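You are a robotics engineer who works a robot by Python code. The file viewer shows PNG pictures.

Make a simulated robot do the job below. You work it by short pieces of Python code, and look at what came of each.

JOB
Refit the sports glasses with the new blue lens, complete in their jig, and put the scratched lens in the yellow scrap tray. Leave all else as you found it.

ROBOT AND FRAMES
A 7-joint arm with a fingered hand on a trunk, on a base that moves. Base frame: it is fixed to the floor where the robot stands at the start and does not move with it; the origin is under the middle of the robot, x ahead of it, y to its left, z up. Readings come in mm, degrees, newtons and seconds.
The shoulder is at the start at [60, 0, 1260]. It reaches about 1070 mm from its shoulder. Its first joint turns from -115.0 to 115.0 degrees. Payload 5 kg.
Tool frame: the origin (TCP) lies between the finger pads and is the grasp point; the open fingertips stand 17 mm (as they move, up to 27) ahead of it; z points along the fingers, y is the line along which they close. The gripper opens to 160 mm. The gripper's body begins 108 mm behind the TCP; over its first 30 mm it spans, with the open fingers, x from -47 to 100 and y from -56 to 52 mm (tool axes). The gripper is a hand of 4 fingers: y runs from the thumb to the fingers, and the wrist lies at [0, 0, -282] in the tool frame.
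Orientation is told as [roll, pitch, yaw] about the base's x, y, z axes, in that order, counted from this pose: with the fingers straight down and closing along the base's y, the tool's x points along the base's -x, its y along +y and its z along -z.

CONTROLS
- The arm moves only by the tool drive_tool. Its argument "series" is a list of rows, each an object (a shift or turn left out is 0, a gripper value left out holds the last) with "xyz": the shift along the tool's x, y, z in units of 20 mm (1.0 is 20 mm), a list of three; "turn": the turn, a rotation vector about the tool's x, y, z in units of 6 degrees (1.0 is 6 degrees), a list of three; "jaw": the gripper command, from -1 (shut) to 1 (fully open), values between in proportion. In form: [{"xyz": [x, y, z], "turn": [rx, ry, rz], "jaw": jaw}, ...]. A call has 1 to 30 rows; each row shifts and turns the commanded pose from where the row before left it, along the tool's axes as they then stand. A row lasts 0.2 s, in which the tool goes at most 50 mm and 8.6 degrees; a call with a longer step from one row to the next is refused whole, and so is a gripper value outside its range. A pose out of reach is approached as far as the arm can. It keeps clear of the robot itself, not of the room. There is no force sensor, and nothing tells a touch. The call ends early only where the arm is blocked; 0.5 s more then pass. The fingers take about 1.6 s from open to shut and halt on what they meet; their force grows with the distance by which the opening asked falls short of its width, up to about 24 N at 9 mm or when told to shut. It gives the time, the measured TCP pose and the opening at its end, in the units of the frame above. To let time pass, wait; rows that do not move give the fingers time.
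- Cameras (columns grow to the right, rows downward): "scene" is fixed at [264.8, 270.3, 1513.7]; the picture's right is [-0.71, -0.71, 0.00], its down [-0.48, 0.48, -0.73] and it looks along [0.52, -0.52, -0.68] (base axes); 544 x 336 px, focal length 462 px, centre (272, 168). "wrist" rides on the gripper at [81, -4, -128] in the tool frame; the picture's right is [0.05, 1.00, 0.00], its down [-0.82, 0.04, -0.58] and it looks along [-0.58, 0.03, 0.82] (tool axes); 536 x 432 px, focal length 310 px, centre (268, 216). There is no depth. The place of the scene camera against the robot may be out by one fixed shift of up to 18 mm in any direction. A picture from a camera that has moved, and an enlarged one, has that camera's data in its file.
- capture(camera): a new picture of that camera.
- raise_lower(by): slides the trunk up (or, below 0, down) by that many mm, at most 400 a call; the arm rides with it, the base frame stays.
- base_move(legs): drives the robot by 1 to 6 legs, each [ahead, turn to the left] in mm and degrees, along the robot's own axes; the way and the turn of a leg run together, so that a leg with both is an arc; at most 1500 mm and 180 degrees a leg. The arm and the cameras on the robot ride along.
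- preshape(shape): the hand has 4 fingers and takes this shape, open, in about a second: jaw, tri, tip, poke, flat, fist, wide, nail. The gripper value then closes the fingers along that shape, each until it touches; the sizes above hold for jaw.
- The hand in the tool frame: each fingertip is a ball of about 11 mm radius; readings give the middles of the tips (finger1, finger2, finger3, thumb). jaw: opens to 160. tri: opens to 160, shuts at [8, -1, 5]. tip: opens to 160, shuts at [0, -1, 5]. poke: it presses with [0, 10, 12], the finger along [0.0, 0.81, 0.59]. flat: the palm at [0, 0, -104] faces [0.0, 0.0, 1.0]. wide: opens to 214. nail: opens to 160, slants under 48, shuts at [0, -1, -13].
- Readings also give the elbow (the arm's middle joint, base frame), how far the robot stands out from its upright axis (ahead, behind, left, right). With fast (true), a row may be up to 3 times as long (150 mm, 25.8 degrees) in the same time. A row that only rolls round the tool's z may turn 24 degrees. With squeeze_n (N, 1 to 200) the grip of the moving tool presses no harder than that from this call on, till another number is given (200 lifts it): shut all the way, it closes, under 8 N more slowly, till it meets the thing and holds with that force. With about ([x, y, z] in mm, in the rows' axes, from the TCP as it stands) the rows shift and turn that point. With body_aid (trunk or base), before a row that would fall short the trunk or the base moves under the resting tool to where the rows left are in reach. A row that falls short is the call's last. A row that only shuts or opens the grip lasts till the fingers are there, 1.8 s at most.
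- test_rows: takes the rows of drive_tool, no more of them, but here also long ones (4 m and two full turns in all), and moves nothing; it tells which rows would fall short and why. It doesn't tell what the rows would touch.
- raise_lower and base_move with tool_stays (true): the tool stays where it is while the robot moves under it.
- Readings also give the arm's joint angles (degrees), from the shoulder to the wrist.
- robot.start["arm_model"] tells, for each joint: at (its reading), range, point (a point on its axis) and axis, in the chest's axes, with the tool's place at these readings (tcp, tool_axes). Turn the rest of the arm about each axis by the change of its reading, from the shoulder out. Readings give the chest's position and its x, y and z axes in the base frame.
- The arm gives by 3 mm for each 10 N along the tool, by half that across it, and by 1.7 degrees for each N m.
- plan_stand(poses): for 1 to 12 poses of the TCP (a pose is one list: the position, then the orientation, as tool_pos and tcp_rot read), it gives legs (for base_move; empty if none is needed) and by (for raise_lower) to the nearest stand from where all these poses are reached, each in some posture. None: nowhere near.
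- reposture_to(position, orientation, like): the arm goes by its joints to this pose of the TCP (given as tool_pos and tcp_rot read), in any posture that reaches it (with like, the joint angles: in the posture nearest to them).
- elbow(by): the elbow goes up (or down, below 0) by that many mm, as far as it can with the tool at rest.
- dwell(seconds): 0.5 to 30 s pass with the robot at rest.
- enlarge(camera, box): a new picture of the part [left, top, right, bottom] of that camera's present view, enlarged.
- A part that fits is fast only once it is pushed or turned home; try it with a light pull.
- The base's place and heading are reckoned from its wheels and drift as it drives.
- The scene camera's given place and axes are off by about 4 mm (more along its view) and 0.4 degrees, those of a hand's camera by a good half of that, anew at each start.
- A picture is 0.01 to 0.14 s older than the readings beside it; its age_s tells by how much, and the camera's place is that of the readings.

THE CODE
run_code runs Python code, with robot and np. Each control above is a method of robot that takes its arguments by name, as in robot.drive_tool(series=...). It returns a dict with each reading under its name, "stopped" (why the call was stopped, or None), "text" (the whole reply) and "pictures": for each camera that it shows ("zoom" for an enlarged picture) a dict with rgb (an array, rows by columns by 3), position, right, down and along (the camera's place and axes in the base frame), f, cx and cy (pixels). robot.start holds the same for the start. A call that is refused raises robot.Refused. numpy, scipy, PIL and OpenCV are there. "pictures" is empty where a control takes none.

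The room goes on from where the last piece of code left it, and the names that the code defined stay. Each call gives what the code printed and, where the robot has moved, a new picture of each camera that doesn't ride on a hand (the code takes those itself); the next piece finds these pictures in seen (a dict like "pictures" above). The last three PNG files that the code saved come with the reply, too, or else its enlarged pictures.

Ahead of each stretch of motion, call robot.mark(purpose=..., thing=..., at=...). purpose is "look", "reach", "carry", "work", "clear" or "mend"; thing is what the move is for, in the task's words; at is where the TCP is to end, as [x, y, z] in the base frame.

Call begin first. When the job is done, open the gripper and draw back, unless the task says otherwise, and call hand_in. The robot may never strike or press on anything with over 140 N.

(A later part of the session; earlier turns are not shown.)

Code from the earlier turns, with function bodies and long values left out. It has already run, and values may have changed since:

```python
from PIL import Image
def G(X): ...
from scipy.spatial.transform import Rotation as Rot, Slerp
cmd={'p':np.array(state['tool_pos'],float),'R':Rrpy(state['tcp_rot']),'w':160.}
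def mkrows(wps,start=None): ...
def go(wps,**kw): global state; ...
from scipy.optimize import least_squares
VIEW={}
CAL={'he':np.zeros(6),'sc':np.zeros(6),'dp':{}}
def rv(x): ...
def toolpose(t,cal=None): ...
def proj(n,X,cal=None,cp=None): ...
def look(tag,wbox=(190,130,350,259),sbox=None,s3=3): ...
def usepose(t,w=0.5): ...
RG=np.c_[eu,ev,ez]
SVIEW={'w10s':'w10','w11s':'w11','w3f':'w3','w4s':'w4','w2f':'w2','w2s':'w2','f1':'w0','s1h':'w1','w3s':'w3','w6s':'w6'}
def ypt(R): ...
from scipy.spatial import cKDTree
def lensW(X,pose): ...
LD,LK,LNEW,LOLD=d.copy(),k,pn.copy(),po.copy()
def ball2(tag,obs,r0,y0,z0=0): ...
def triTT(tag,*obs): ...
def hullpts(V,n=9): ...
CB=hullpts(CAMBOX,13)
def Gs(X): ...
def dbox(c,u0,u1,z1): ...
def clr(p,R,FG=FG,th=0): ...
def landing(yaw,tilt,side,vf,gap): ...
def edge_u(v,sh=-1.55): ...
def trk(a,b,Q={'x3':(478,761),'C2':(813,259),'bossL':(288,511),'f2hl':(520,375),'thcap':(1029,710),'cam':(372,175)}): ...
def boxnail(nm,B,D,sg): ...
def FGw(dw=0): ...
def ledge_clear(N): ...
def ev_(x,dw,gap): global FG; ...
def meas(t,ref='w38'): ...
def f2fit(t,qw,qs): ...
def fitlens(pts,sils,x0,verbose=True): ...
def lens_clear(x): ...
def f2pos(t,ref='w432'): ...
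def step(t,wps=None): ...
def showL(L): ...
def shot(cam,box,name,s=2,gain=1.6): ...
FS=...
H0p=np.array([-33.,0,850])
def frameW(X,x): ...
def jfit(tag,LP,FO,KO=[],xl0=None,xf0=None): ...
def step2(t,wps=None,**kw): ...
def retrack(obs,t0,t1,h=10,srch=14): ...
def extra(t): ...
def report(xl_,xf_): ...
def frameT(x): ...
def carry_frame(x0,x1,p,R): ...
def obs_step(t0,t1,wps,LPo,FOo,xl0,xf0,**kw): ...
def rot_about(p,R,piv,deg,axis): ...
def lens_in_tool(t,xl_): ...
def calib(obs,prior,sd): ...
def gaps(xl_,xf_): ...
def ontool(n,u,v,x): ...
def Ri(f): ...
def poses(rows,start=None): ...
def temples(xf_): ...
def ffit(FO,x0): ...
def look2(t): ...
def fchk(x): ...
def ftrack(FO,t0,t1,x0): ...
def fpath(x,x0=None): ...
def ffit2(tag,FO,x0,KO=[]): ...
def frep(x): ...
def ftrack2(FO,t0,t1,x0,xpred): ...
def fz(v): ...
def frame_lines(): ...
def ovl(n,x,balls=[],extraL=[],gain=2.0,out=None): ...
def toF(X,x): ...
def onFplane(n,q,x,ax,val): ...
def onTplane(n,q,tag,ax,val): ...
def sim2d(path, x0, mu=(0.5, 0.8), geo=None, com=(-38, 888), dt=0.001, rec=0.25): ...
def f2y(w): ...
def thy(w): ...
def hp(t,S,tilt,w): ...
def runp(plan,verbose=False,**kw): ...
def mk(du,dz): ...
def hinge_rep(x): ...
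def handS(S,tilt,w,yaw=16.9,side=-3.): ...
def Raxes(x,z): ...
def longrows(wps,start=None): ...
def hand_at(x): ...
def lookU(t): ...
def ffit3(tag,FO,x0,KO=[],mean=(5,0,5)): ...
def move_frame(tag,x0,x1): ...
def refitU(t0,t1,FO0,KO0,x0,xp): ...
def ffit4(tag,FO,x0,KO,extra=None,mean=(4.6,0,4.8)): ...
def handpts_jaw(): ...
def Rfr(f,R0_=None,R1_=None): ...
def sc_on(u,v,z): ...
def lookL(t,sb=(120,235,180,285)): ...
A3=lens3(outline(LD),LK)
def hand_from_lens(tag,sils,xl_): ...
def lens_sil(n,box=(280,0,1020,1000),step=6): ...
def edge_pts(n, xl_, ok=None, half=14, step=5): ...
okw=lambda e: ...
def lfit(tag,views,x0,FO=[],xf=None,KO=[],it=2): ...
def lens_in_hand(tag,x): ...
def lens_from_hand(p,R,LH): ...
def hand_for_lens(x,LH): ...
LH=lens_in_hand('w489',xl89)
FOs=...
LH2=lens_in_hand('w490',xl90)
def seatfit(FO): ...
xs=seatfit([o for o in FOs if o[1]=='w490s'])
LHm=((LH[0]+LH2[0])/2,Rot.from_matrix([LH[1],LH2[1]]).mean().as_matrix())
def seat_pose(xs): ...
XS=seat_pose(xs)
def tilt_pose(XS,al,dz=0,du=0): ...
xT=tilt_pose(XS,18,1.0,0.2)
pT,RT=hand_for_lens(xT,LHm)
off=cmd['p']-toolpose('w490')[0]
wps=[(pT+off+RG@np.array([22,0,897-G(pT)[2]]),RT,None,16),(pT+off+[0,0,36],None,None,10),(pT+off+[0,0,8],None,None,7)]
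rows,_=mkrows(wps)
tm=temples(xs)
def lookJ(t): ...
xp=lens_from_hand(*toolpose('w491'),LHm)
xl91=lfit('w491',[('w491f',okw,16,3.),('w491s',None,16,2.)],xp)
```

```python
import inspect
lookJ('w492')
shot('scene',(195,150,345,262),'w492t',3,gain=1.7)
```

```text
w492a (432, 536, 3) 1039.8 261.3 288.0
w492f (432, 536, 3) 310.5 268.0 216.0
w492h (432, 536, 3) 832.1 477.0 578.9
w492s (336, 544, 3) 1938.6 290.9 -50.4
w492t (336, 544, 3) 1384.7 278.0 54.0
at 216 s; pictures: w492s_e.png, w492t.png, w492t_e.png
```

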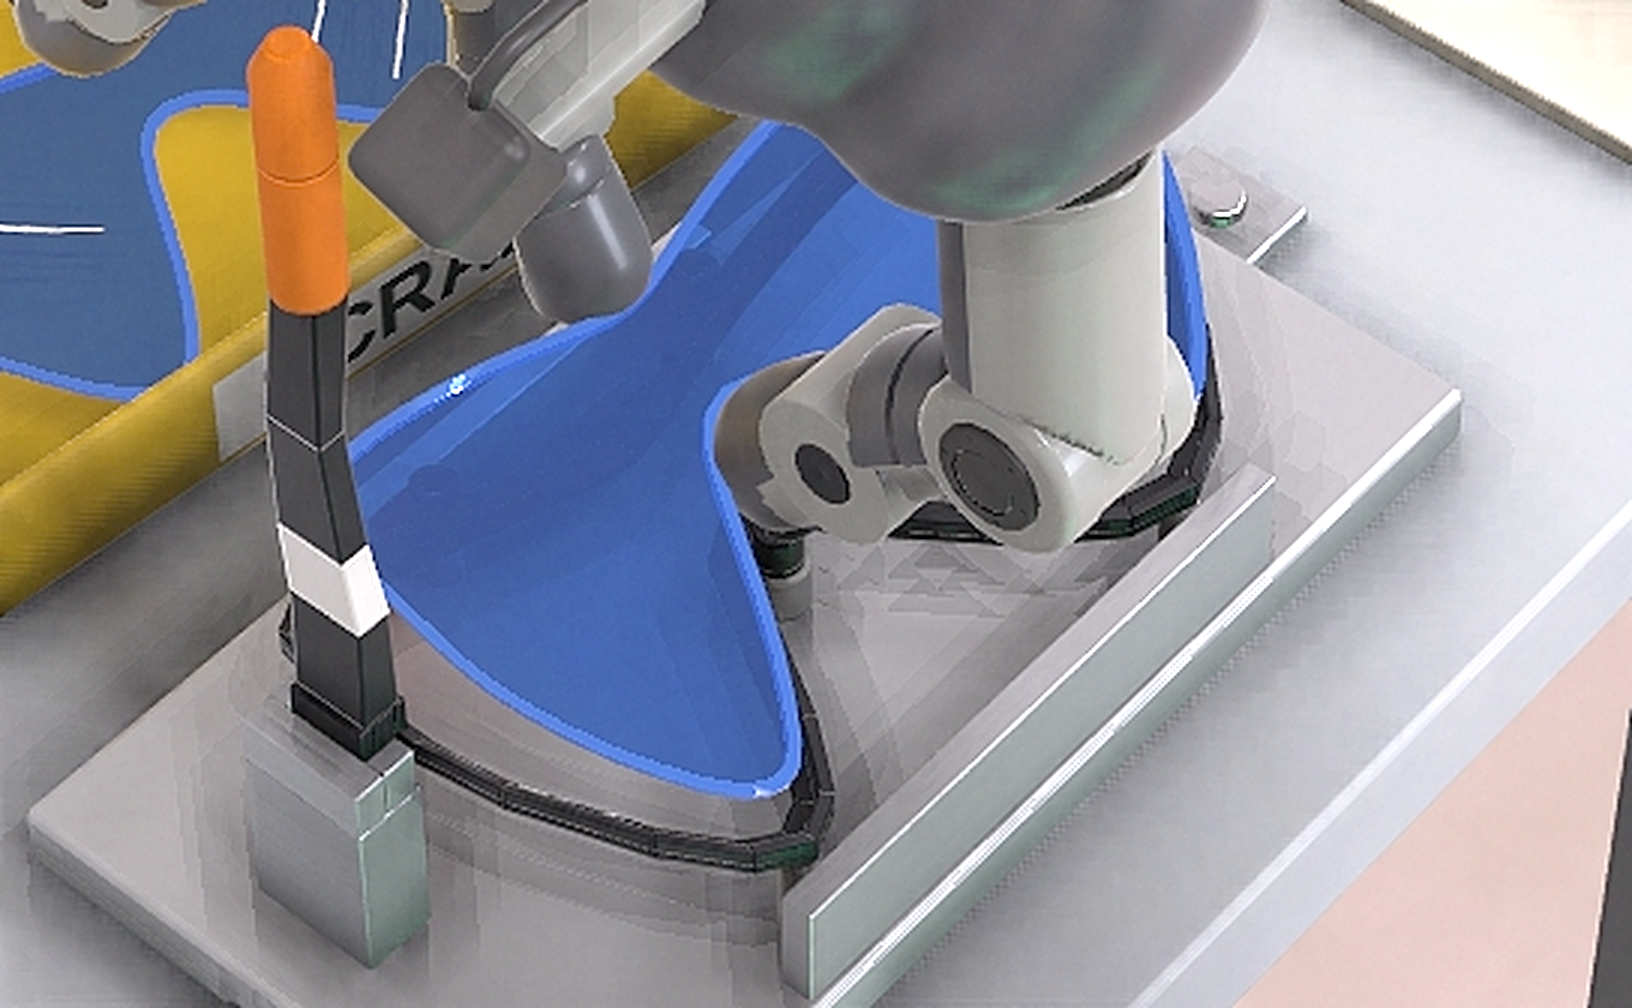

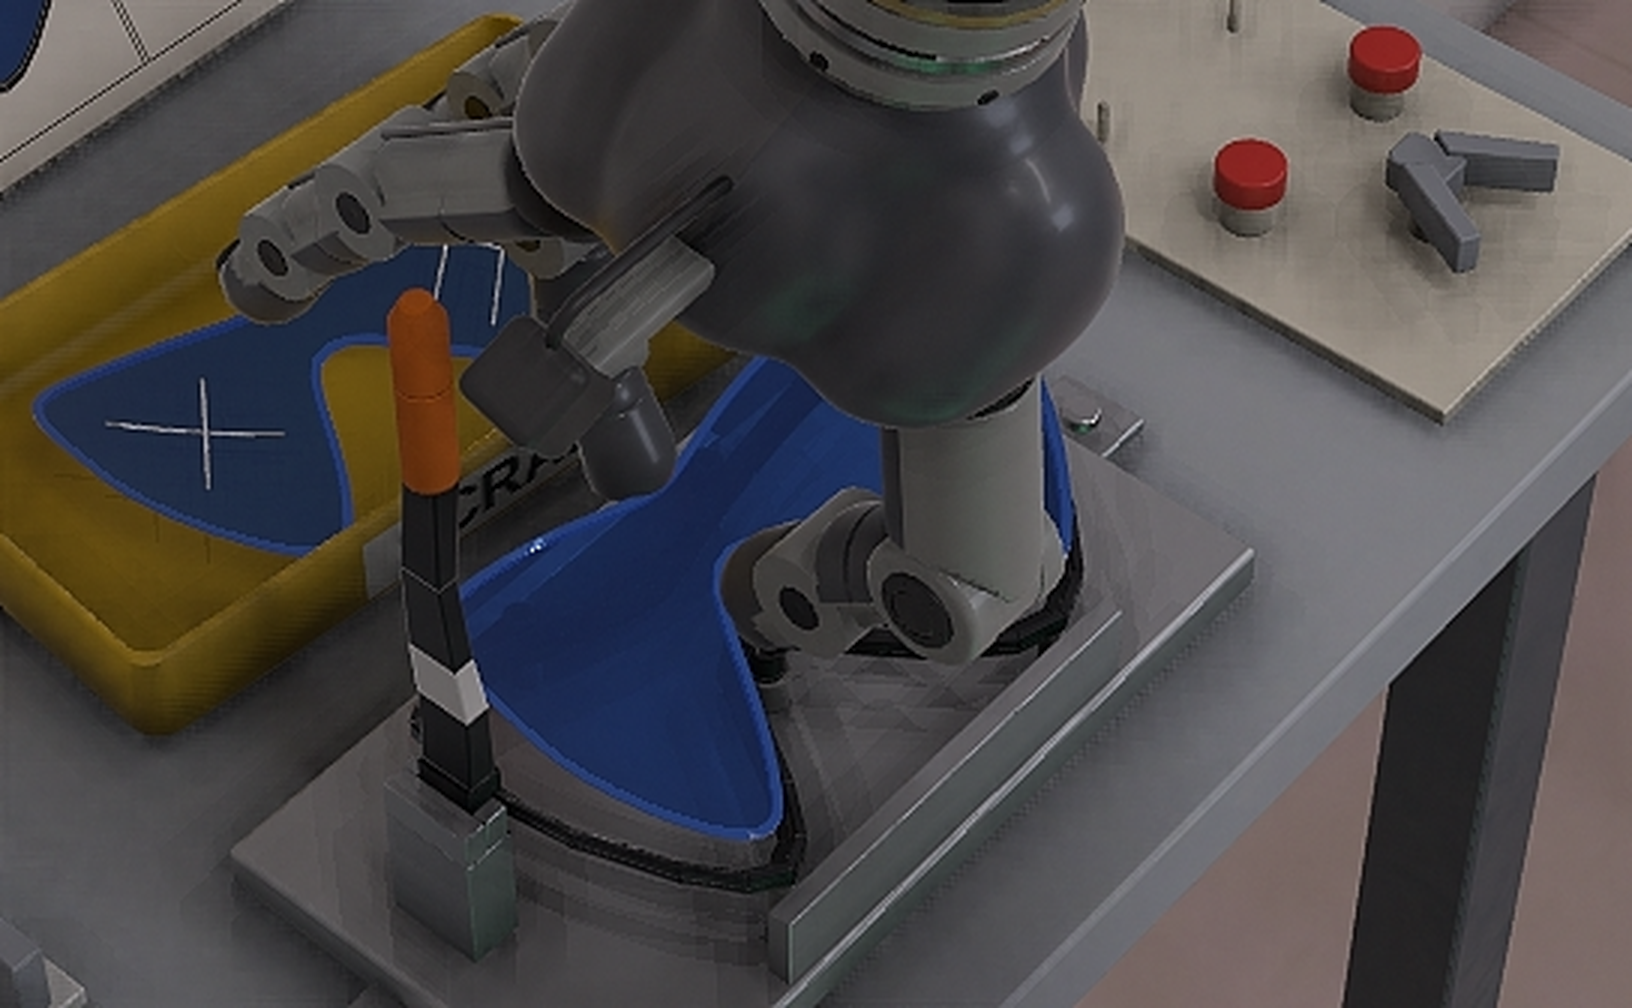

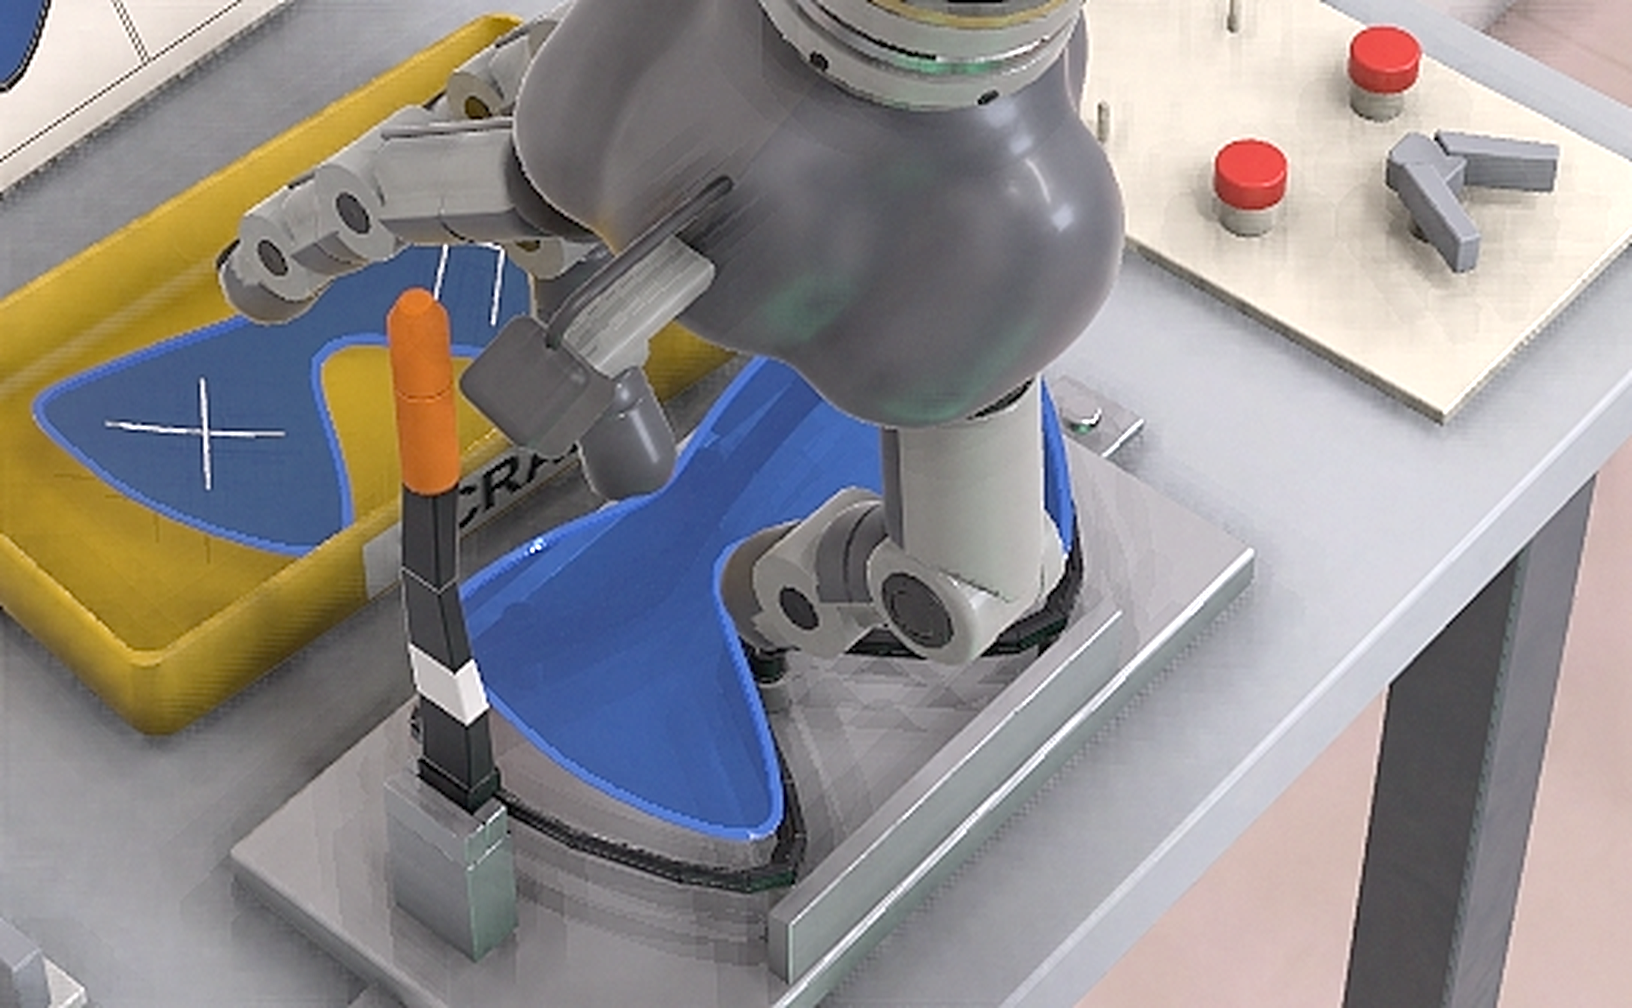

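View /workdir/runs/start0/w492f_e.png

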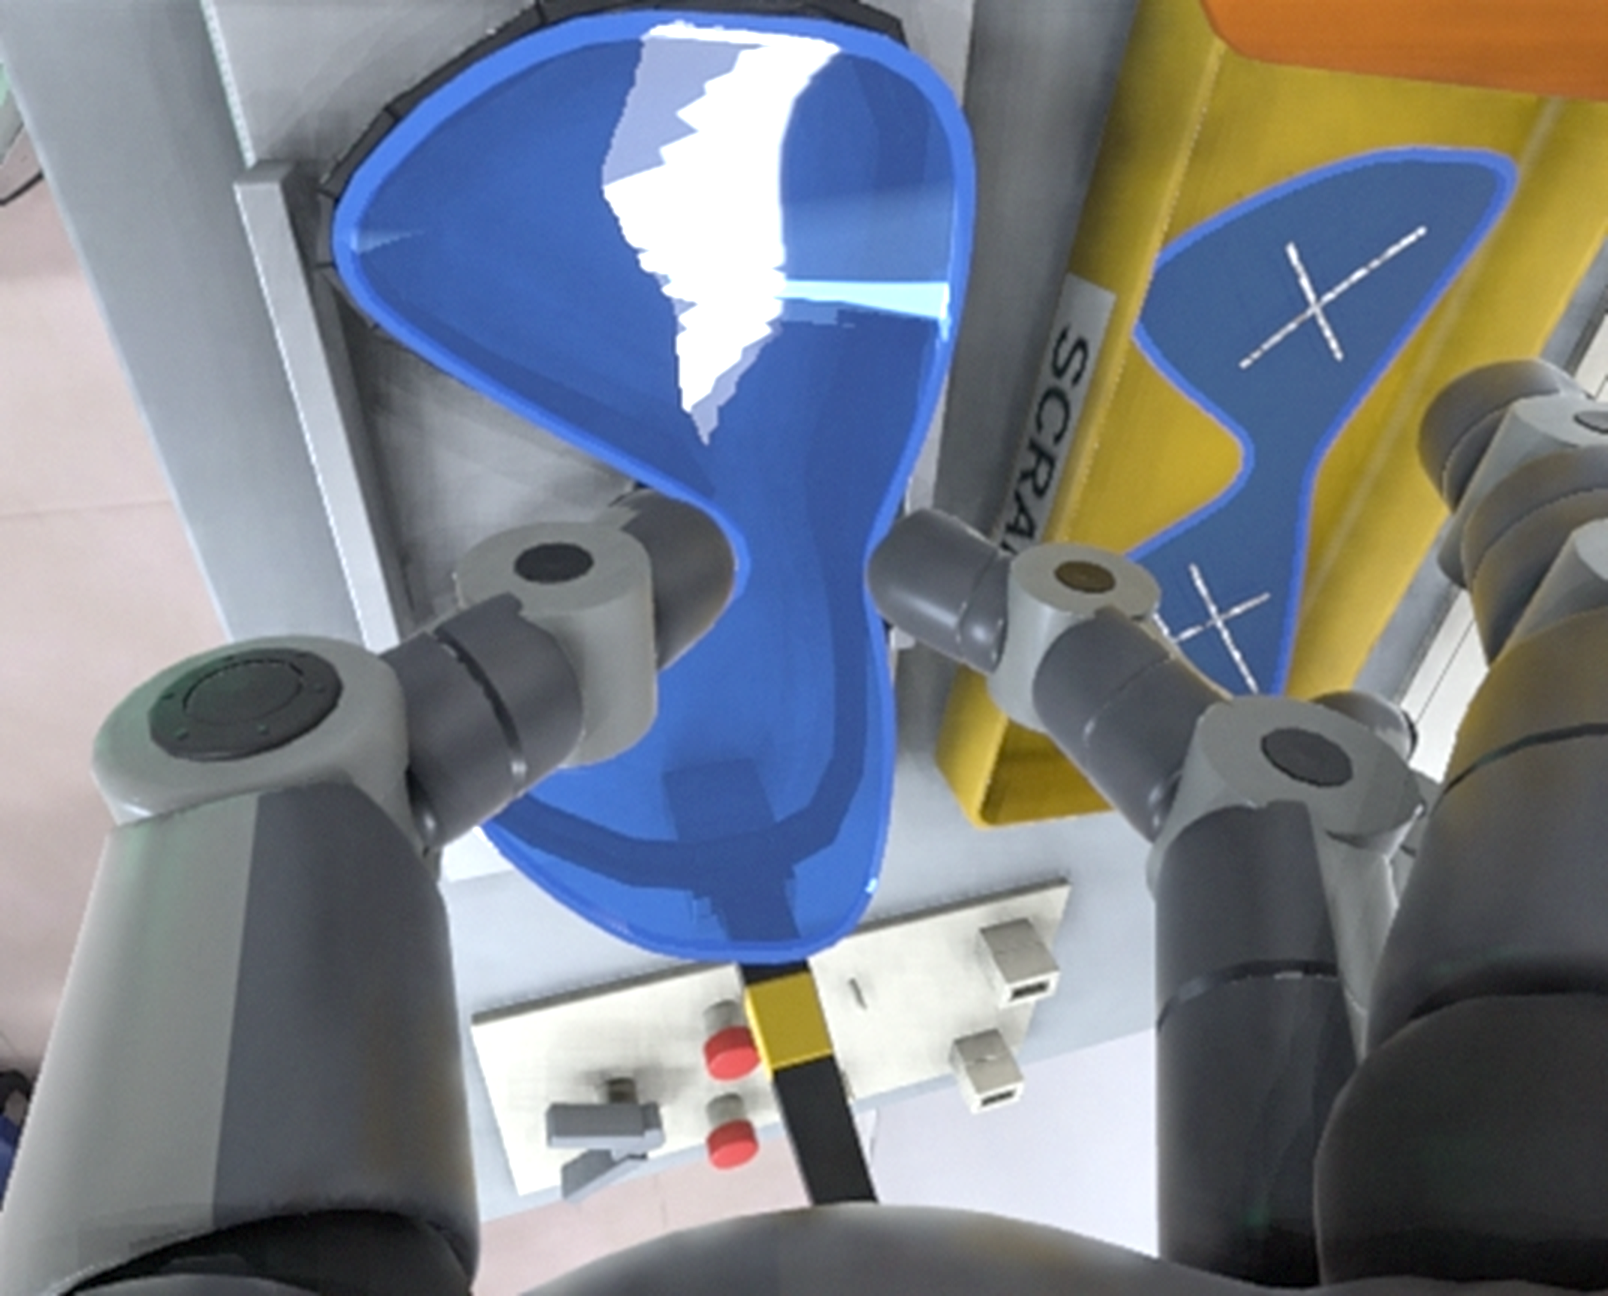

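View /workdir/runs/start0/w492h_e.png

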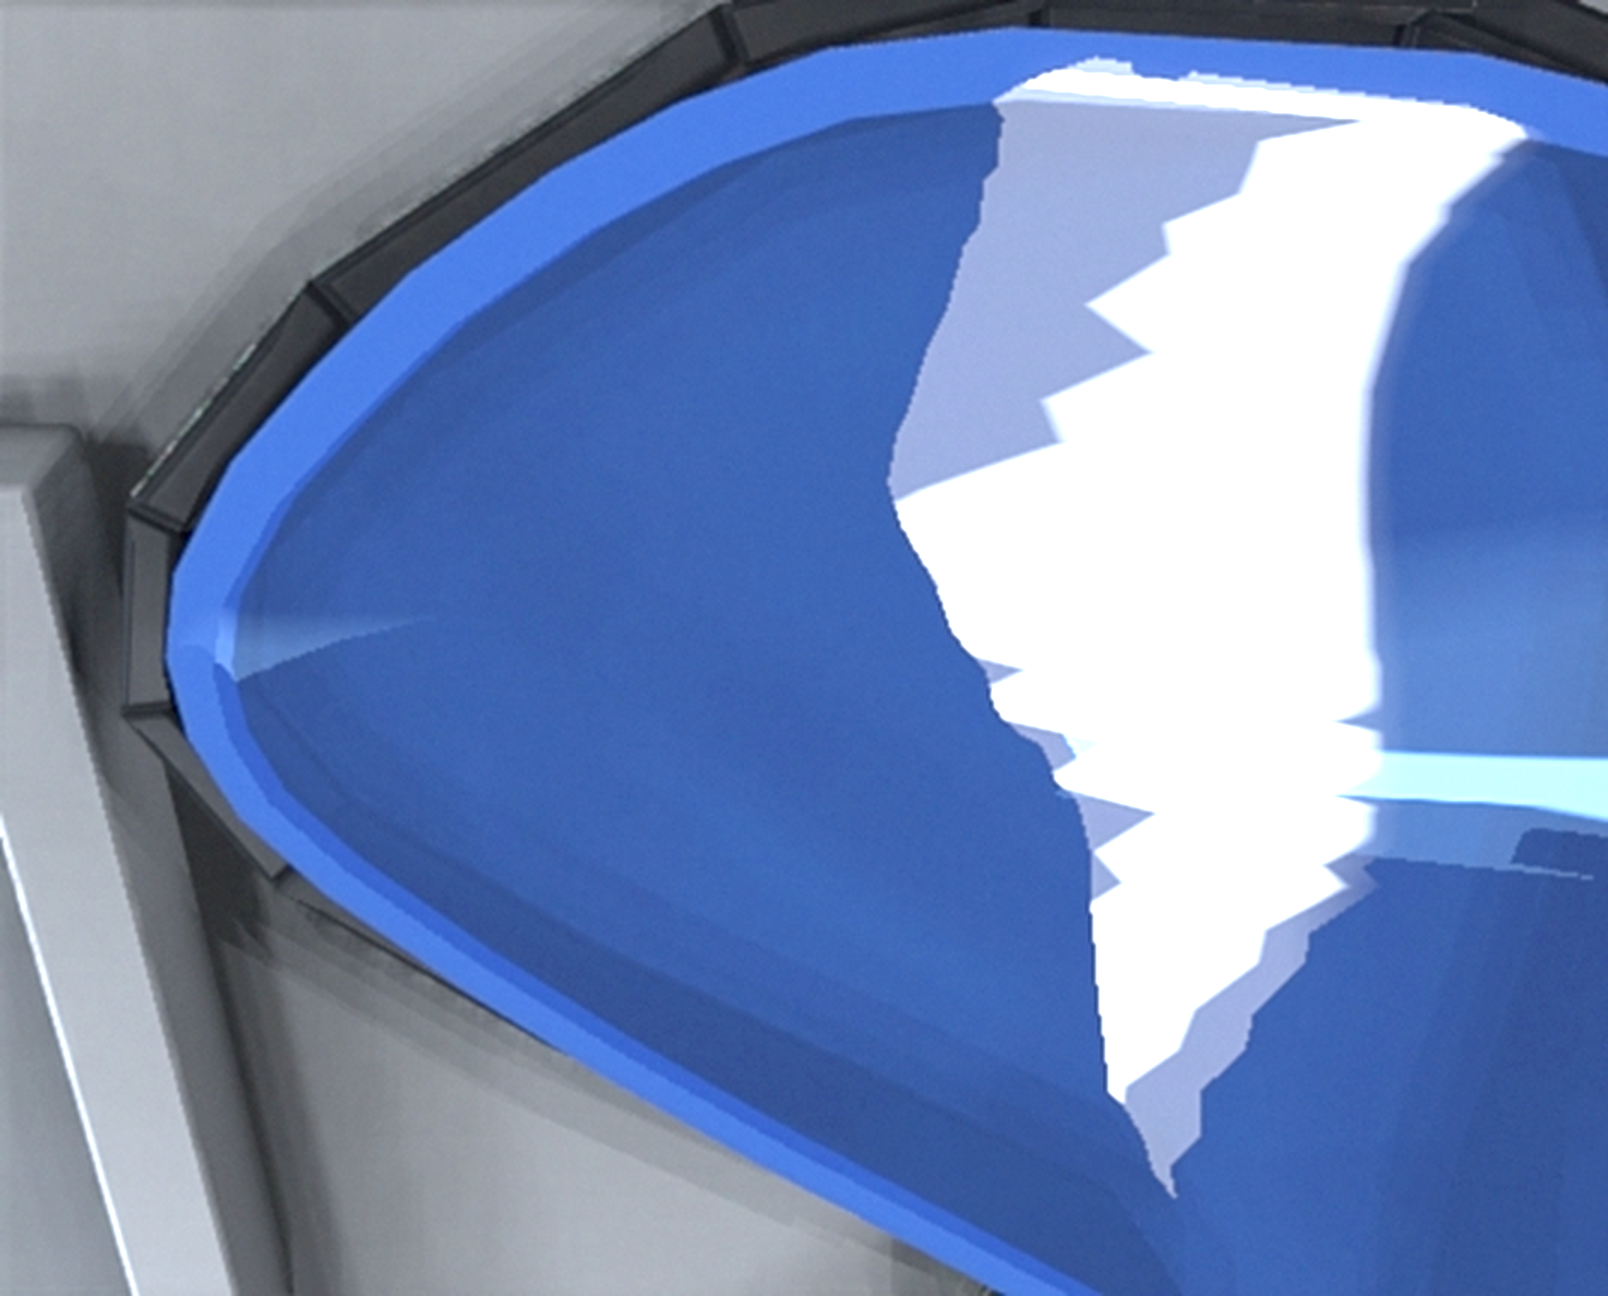

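```python
tgt=pT+off+np.array([0,0,0.4])
print(G(tgt),G(cmd['p']))
robot.mark(purpose='carry',thing='new blue lens',at=[float(a) for a in tgt])
mid=cmd['p']+(tgt-cmd['p'])*0.65
go([(mid,RT,None,2.6),(tgt,RT,None,1.4)])
lookJ('w493')
```

```text
[-24.79   0.17 854.27] [-24.79   0.17 861.87]
t 216.7 stopped None pos [ 707.1 -145.6  853.8] rot [16.9, 0.1, -85.7] w 22.7 | err [-1.92, -0.69, -0.47] [0.03, 0.57, 0.15]
  tips [[30.4, 99.8, 2.2], [-0.3, 21.0, 5.9], [-30.2, 101.4, 2.1], [-0.3, -24.0, 3.7]] 
  q [29.5, 46.4, 8.9, 122.9, -22.2, -4.9, -3.5] chest [173.2, -0.7, 1260.9]
w493a (432, 536, 3) 1039.8 261.3 288.0
w493f (432, 536, 3) 310.5 268.0 216.0
w493h (432, 536, 3) 832.1 477.0 578.9
w493s (336, 544, 3) 1938.6 290.9 -50.4
at 217 s; pictures: scene, w493f_e.png, w493h_e.png, w493s_e.png
```

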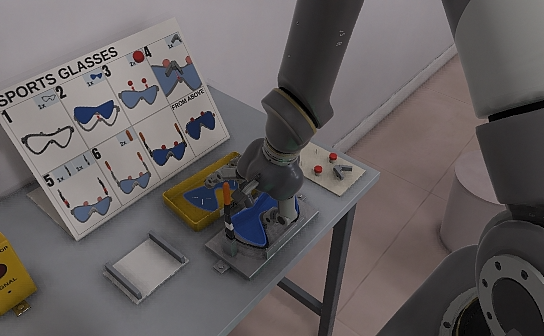

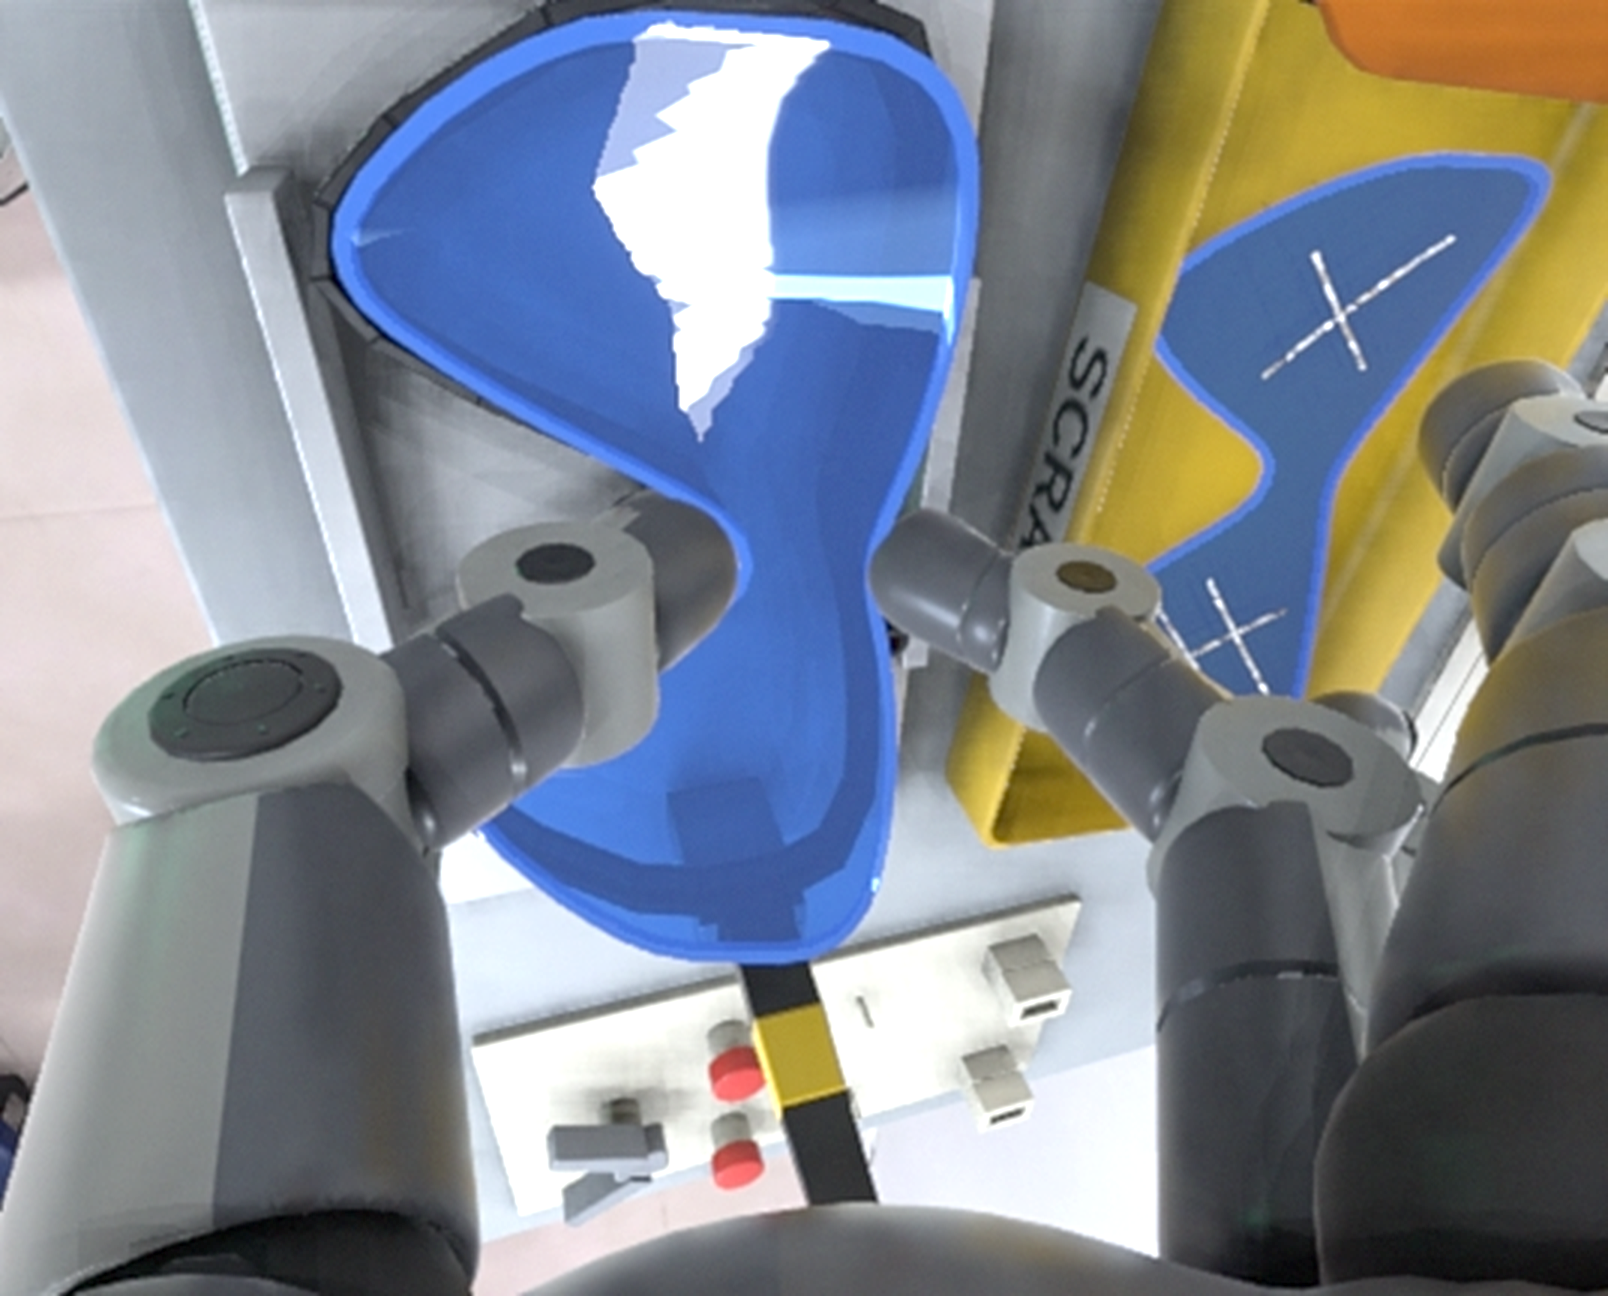

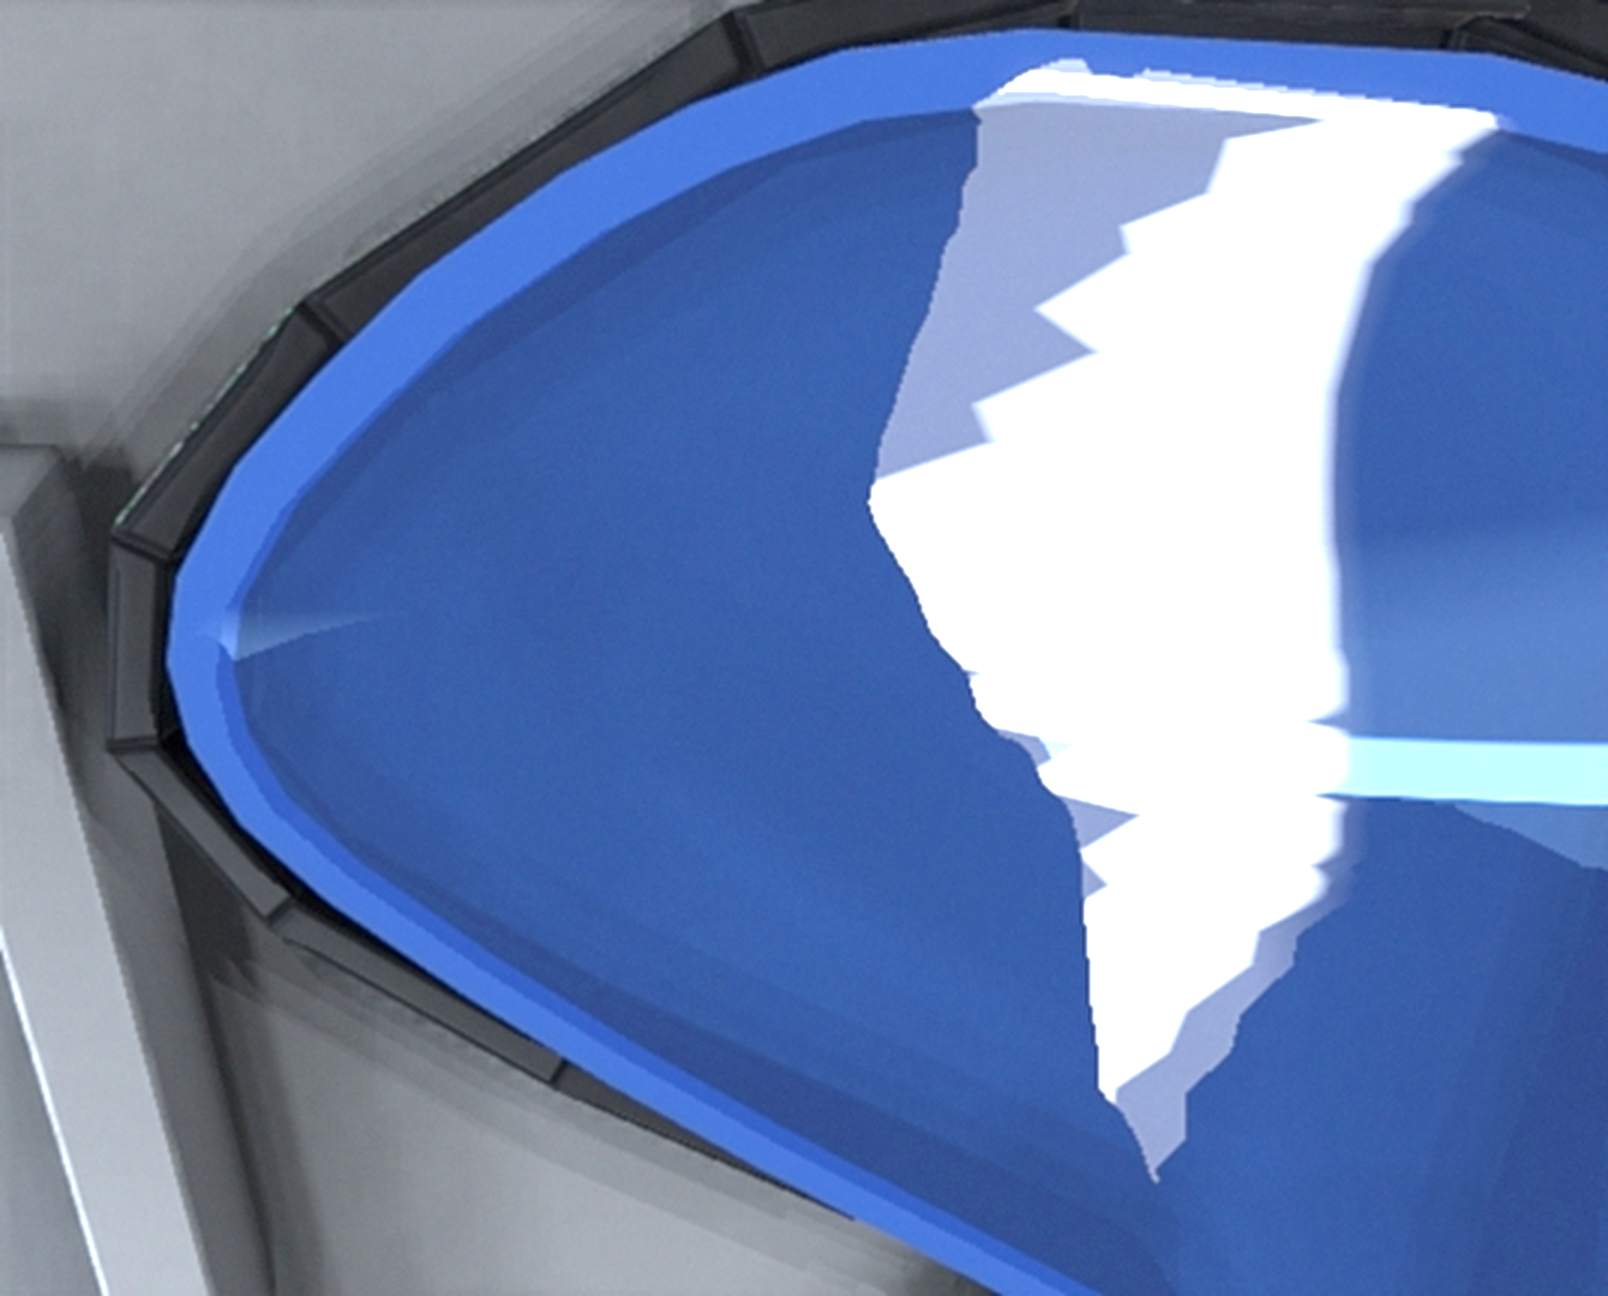

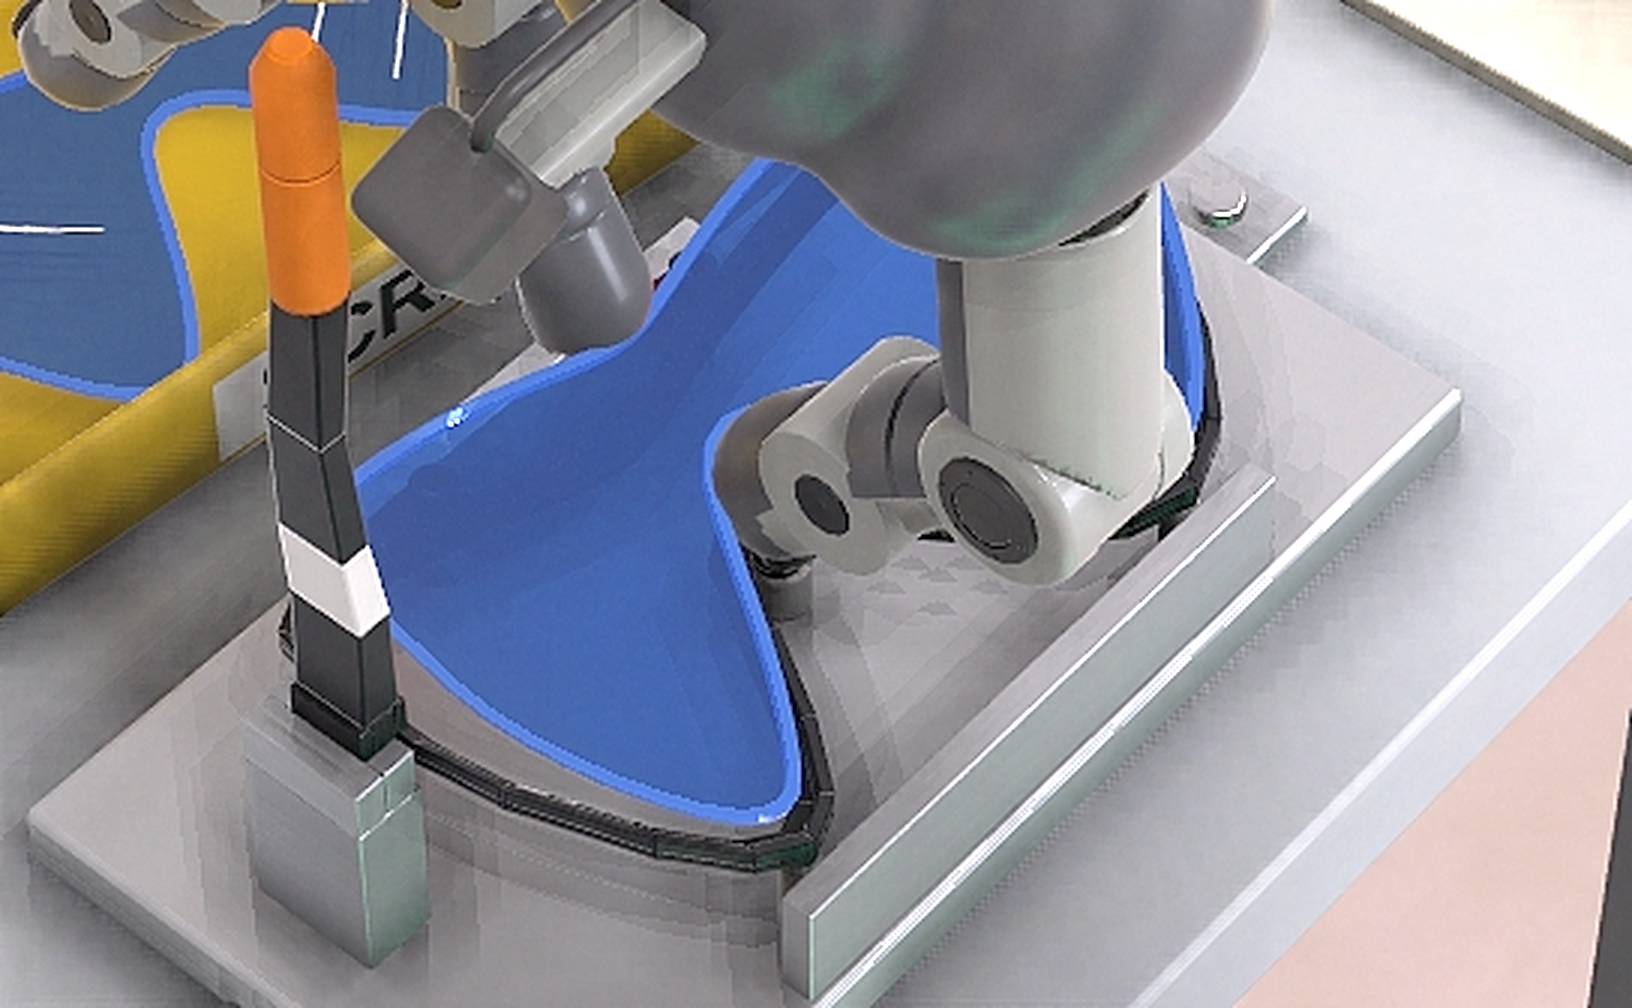

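```python
p,R=toolpose('w493'); xl=lens_from_hand(p,R,LHm); print(xl)
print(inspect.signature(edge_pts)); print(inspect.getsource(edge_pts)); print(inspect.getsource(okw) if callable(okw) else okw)
X=np.array([G(a) for a in lensW(A3,xl)]); XSs=np.array([G(a) for a in lensW(A3,XS)])
for sg in (1,-1):
    m=X[:,1]*sg>0; i=np.argmin(np.where(m,X[:,0],1e9)); print(X[i],XSs[i])
shot('scene',(255,230,279,254),'w493z',3,gain=1.9); SVIEW['w493z']='w493'
shot('scene',(279,195,303,219),'w493y',3,gain=1.9); SVIEW['w493y']='w493'
for n in ('w493z','w493y'): ovl(n,None,extraL=[lensW(A3,xl)])
ovl('w493h',None,extraL=[lensW(A3,xl)])
```

```text
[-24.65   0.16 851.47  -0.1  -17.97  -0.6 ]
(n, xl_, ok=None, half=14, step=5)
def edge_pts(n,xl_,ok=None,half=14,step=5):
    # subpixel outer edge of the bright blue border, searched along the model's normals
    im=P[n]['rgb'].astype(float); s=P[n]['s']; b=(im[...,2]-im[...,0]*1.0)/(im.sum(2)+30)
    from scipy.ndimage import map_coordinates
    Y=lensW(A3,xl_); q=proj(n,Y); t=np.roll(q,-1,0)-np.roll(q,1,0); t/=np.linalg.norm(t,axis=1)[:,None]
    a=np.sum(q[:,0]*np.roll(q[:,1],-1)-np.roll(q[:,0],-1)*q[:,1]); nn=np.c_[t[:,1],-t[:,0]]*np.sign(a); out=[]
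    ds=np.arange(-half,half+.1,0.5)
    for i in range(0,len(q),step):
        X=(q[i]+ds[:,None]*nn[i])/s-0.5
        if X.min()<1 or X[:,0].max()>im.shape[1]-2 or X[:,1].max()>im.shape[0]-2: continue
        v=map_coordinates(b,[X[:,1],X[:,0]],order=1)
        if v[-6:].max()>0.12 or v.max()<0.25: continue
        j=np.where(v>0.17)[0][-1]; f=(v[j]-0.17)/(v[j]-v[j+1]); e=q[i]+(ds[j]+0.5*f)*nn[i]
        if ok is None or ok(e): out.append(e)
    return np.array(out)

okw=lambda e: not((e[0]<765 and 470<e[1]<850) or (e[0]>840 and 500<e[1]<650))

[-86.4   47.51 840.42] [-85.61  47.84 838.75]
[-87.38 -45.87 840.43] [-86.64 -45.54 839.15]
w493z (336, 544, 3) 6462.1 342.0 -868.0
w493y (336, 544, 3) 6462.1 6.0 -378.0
at 217 s; pictures: w493z_o.png, w493y_o.png, w493h_o.png
```

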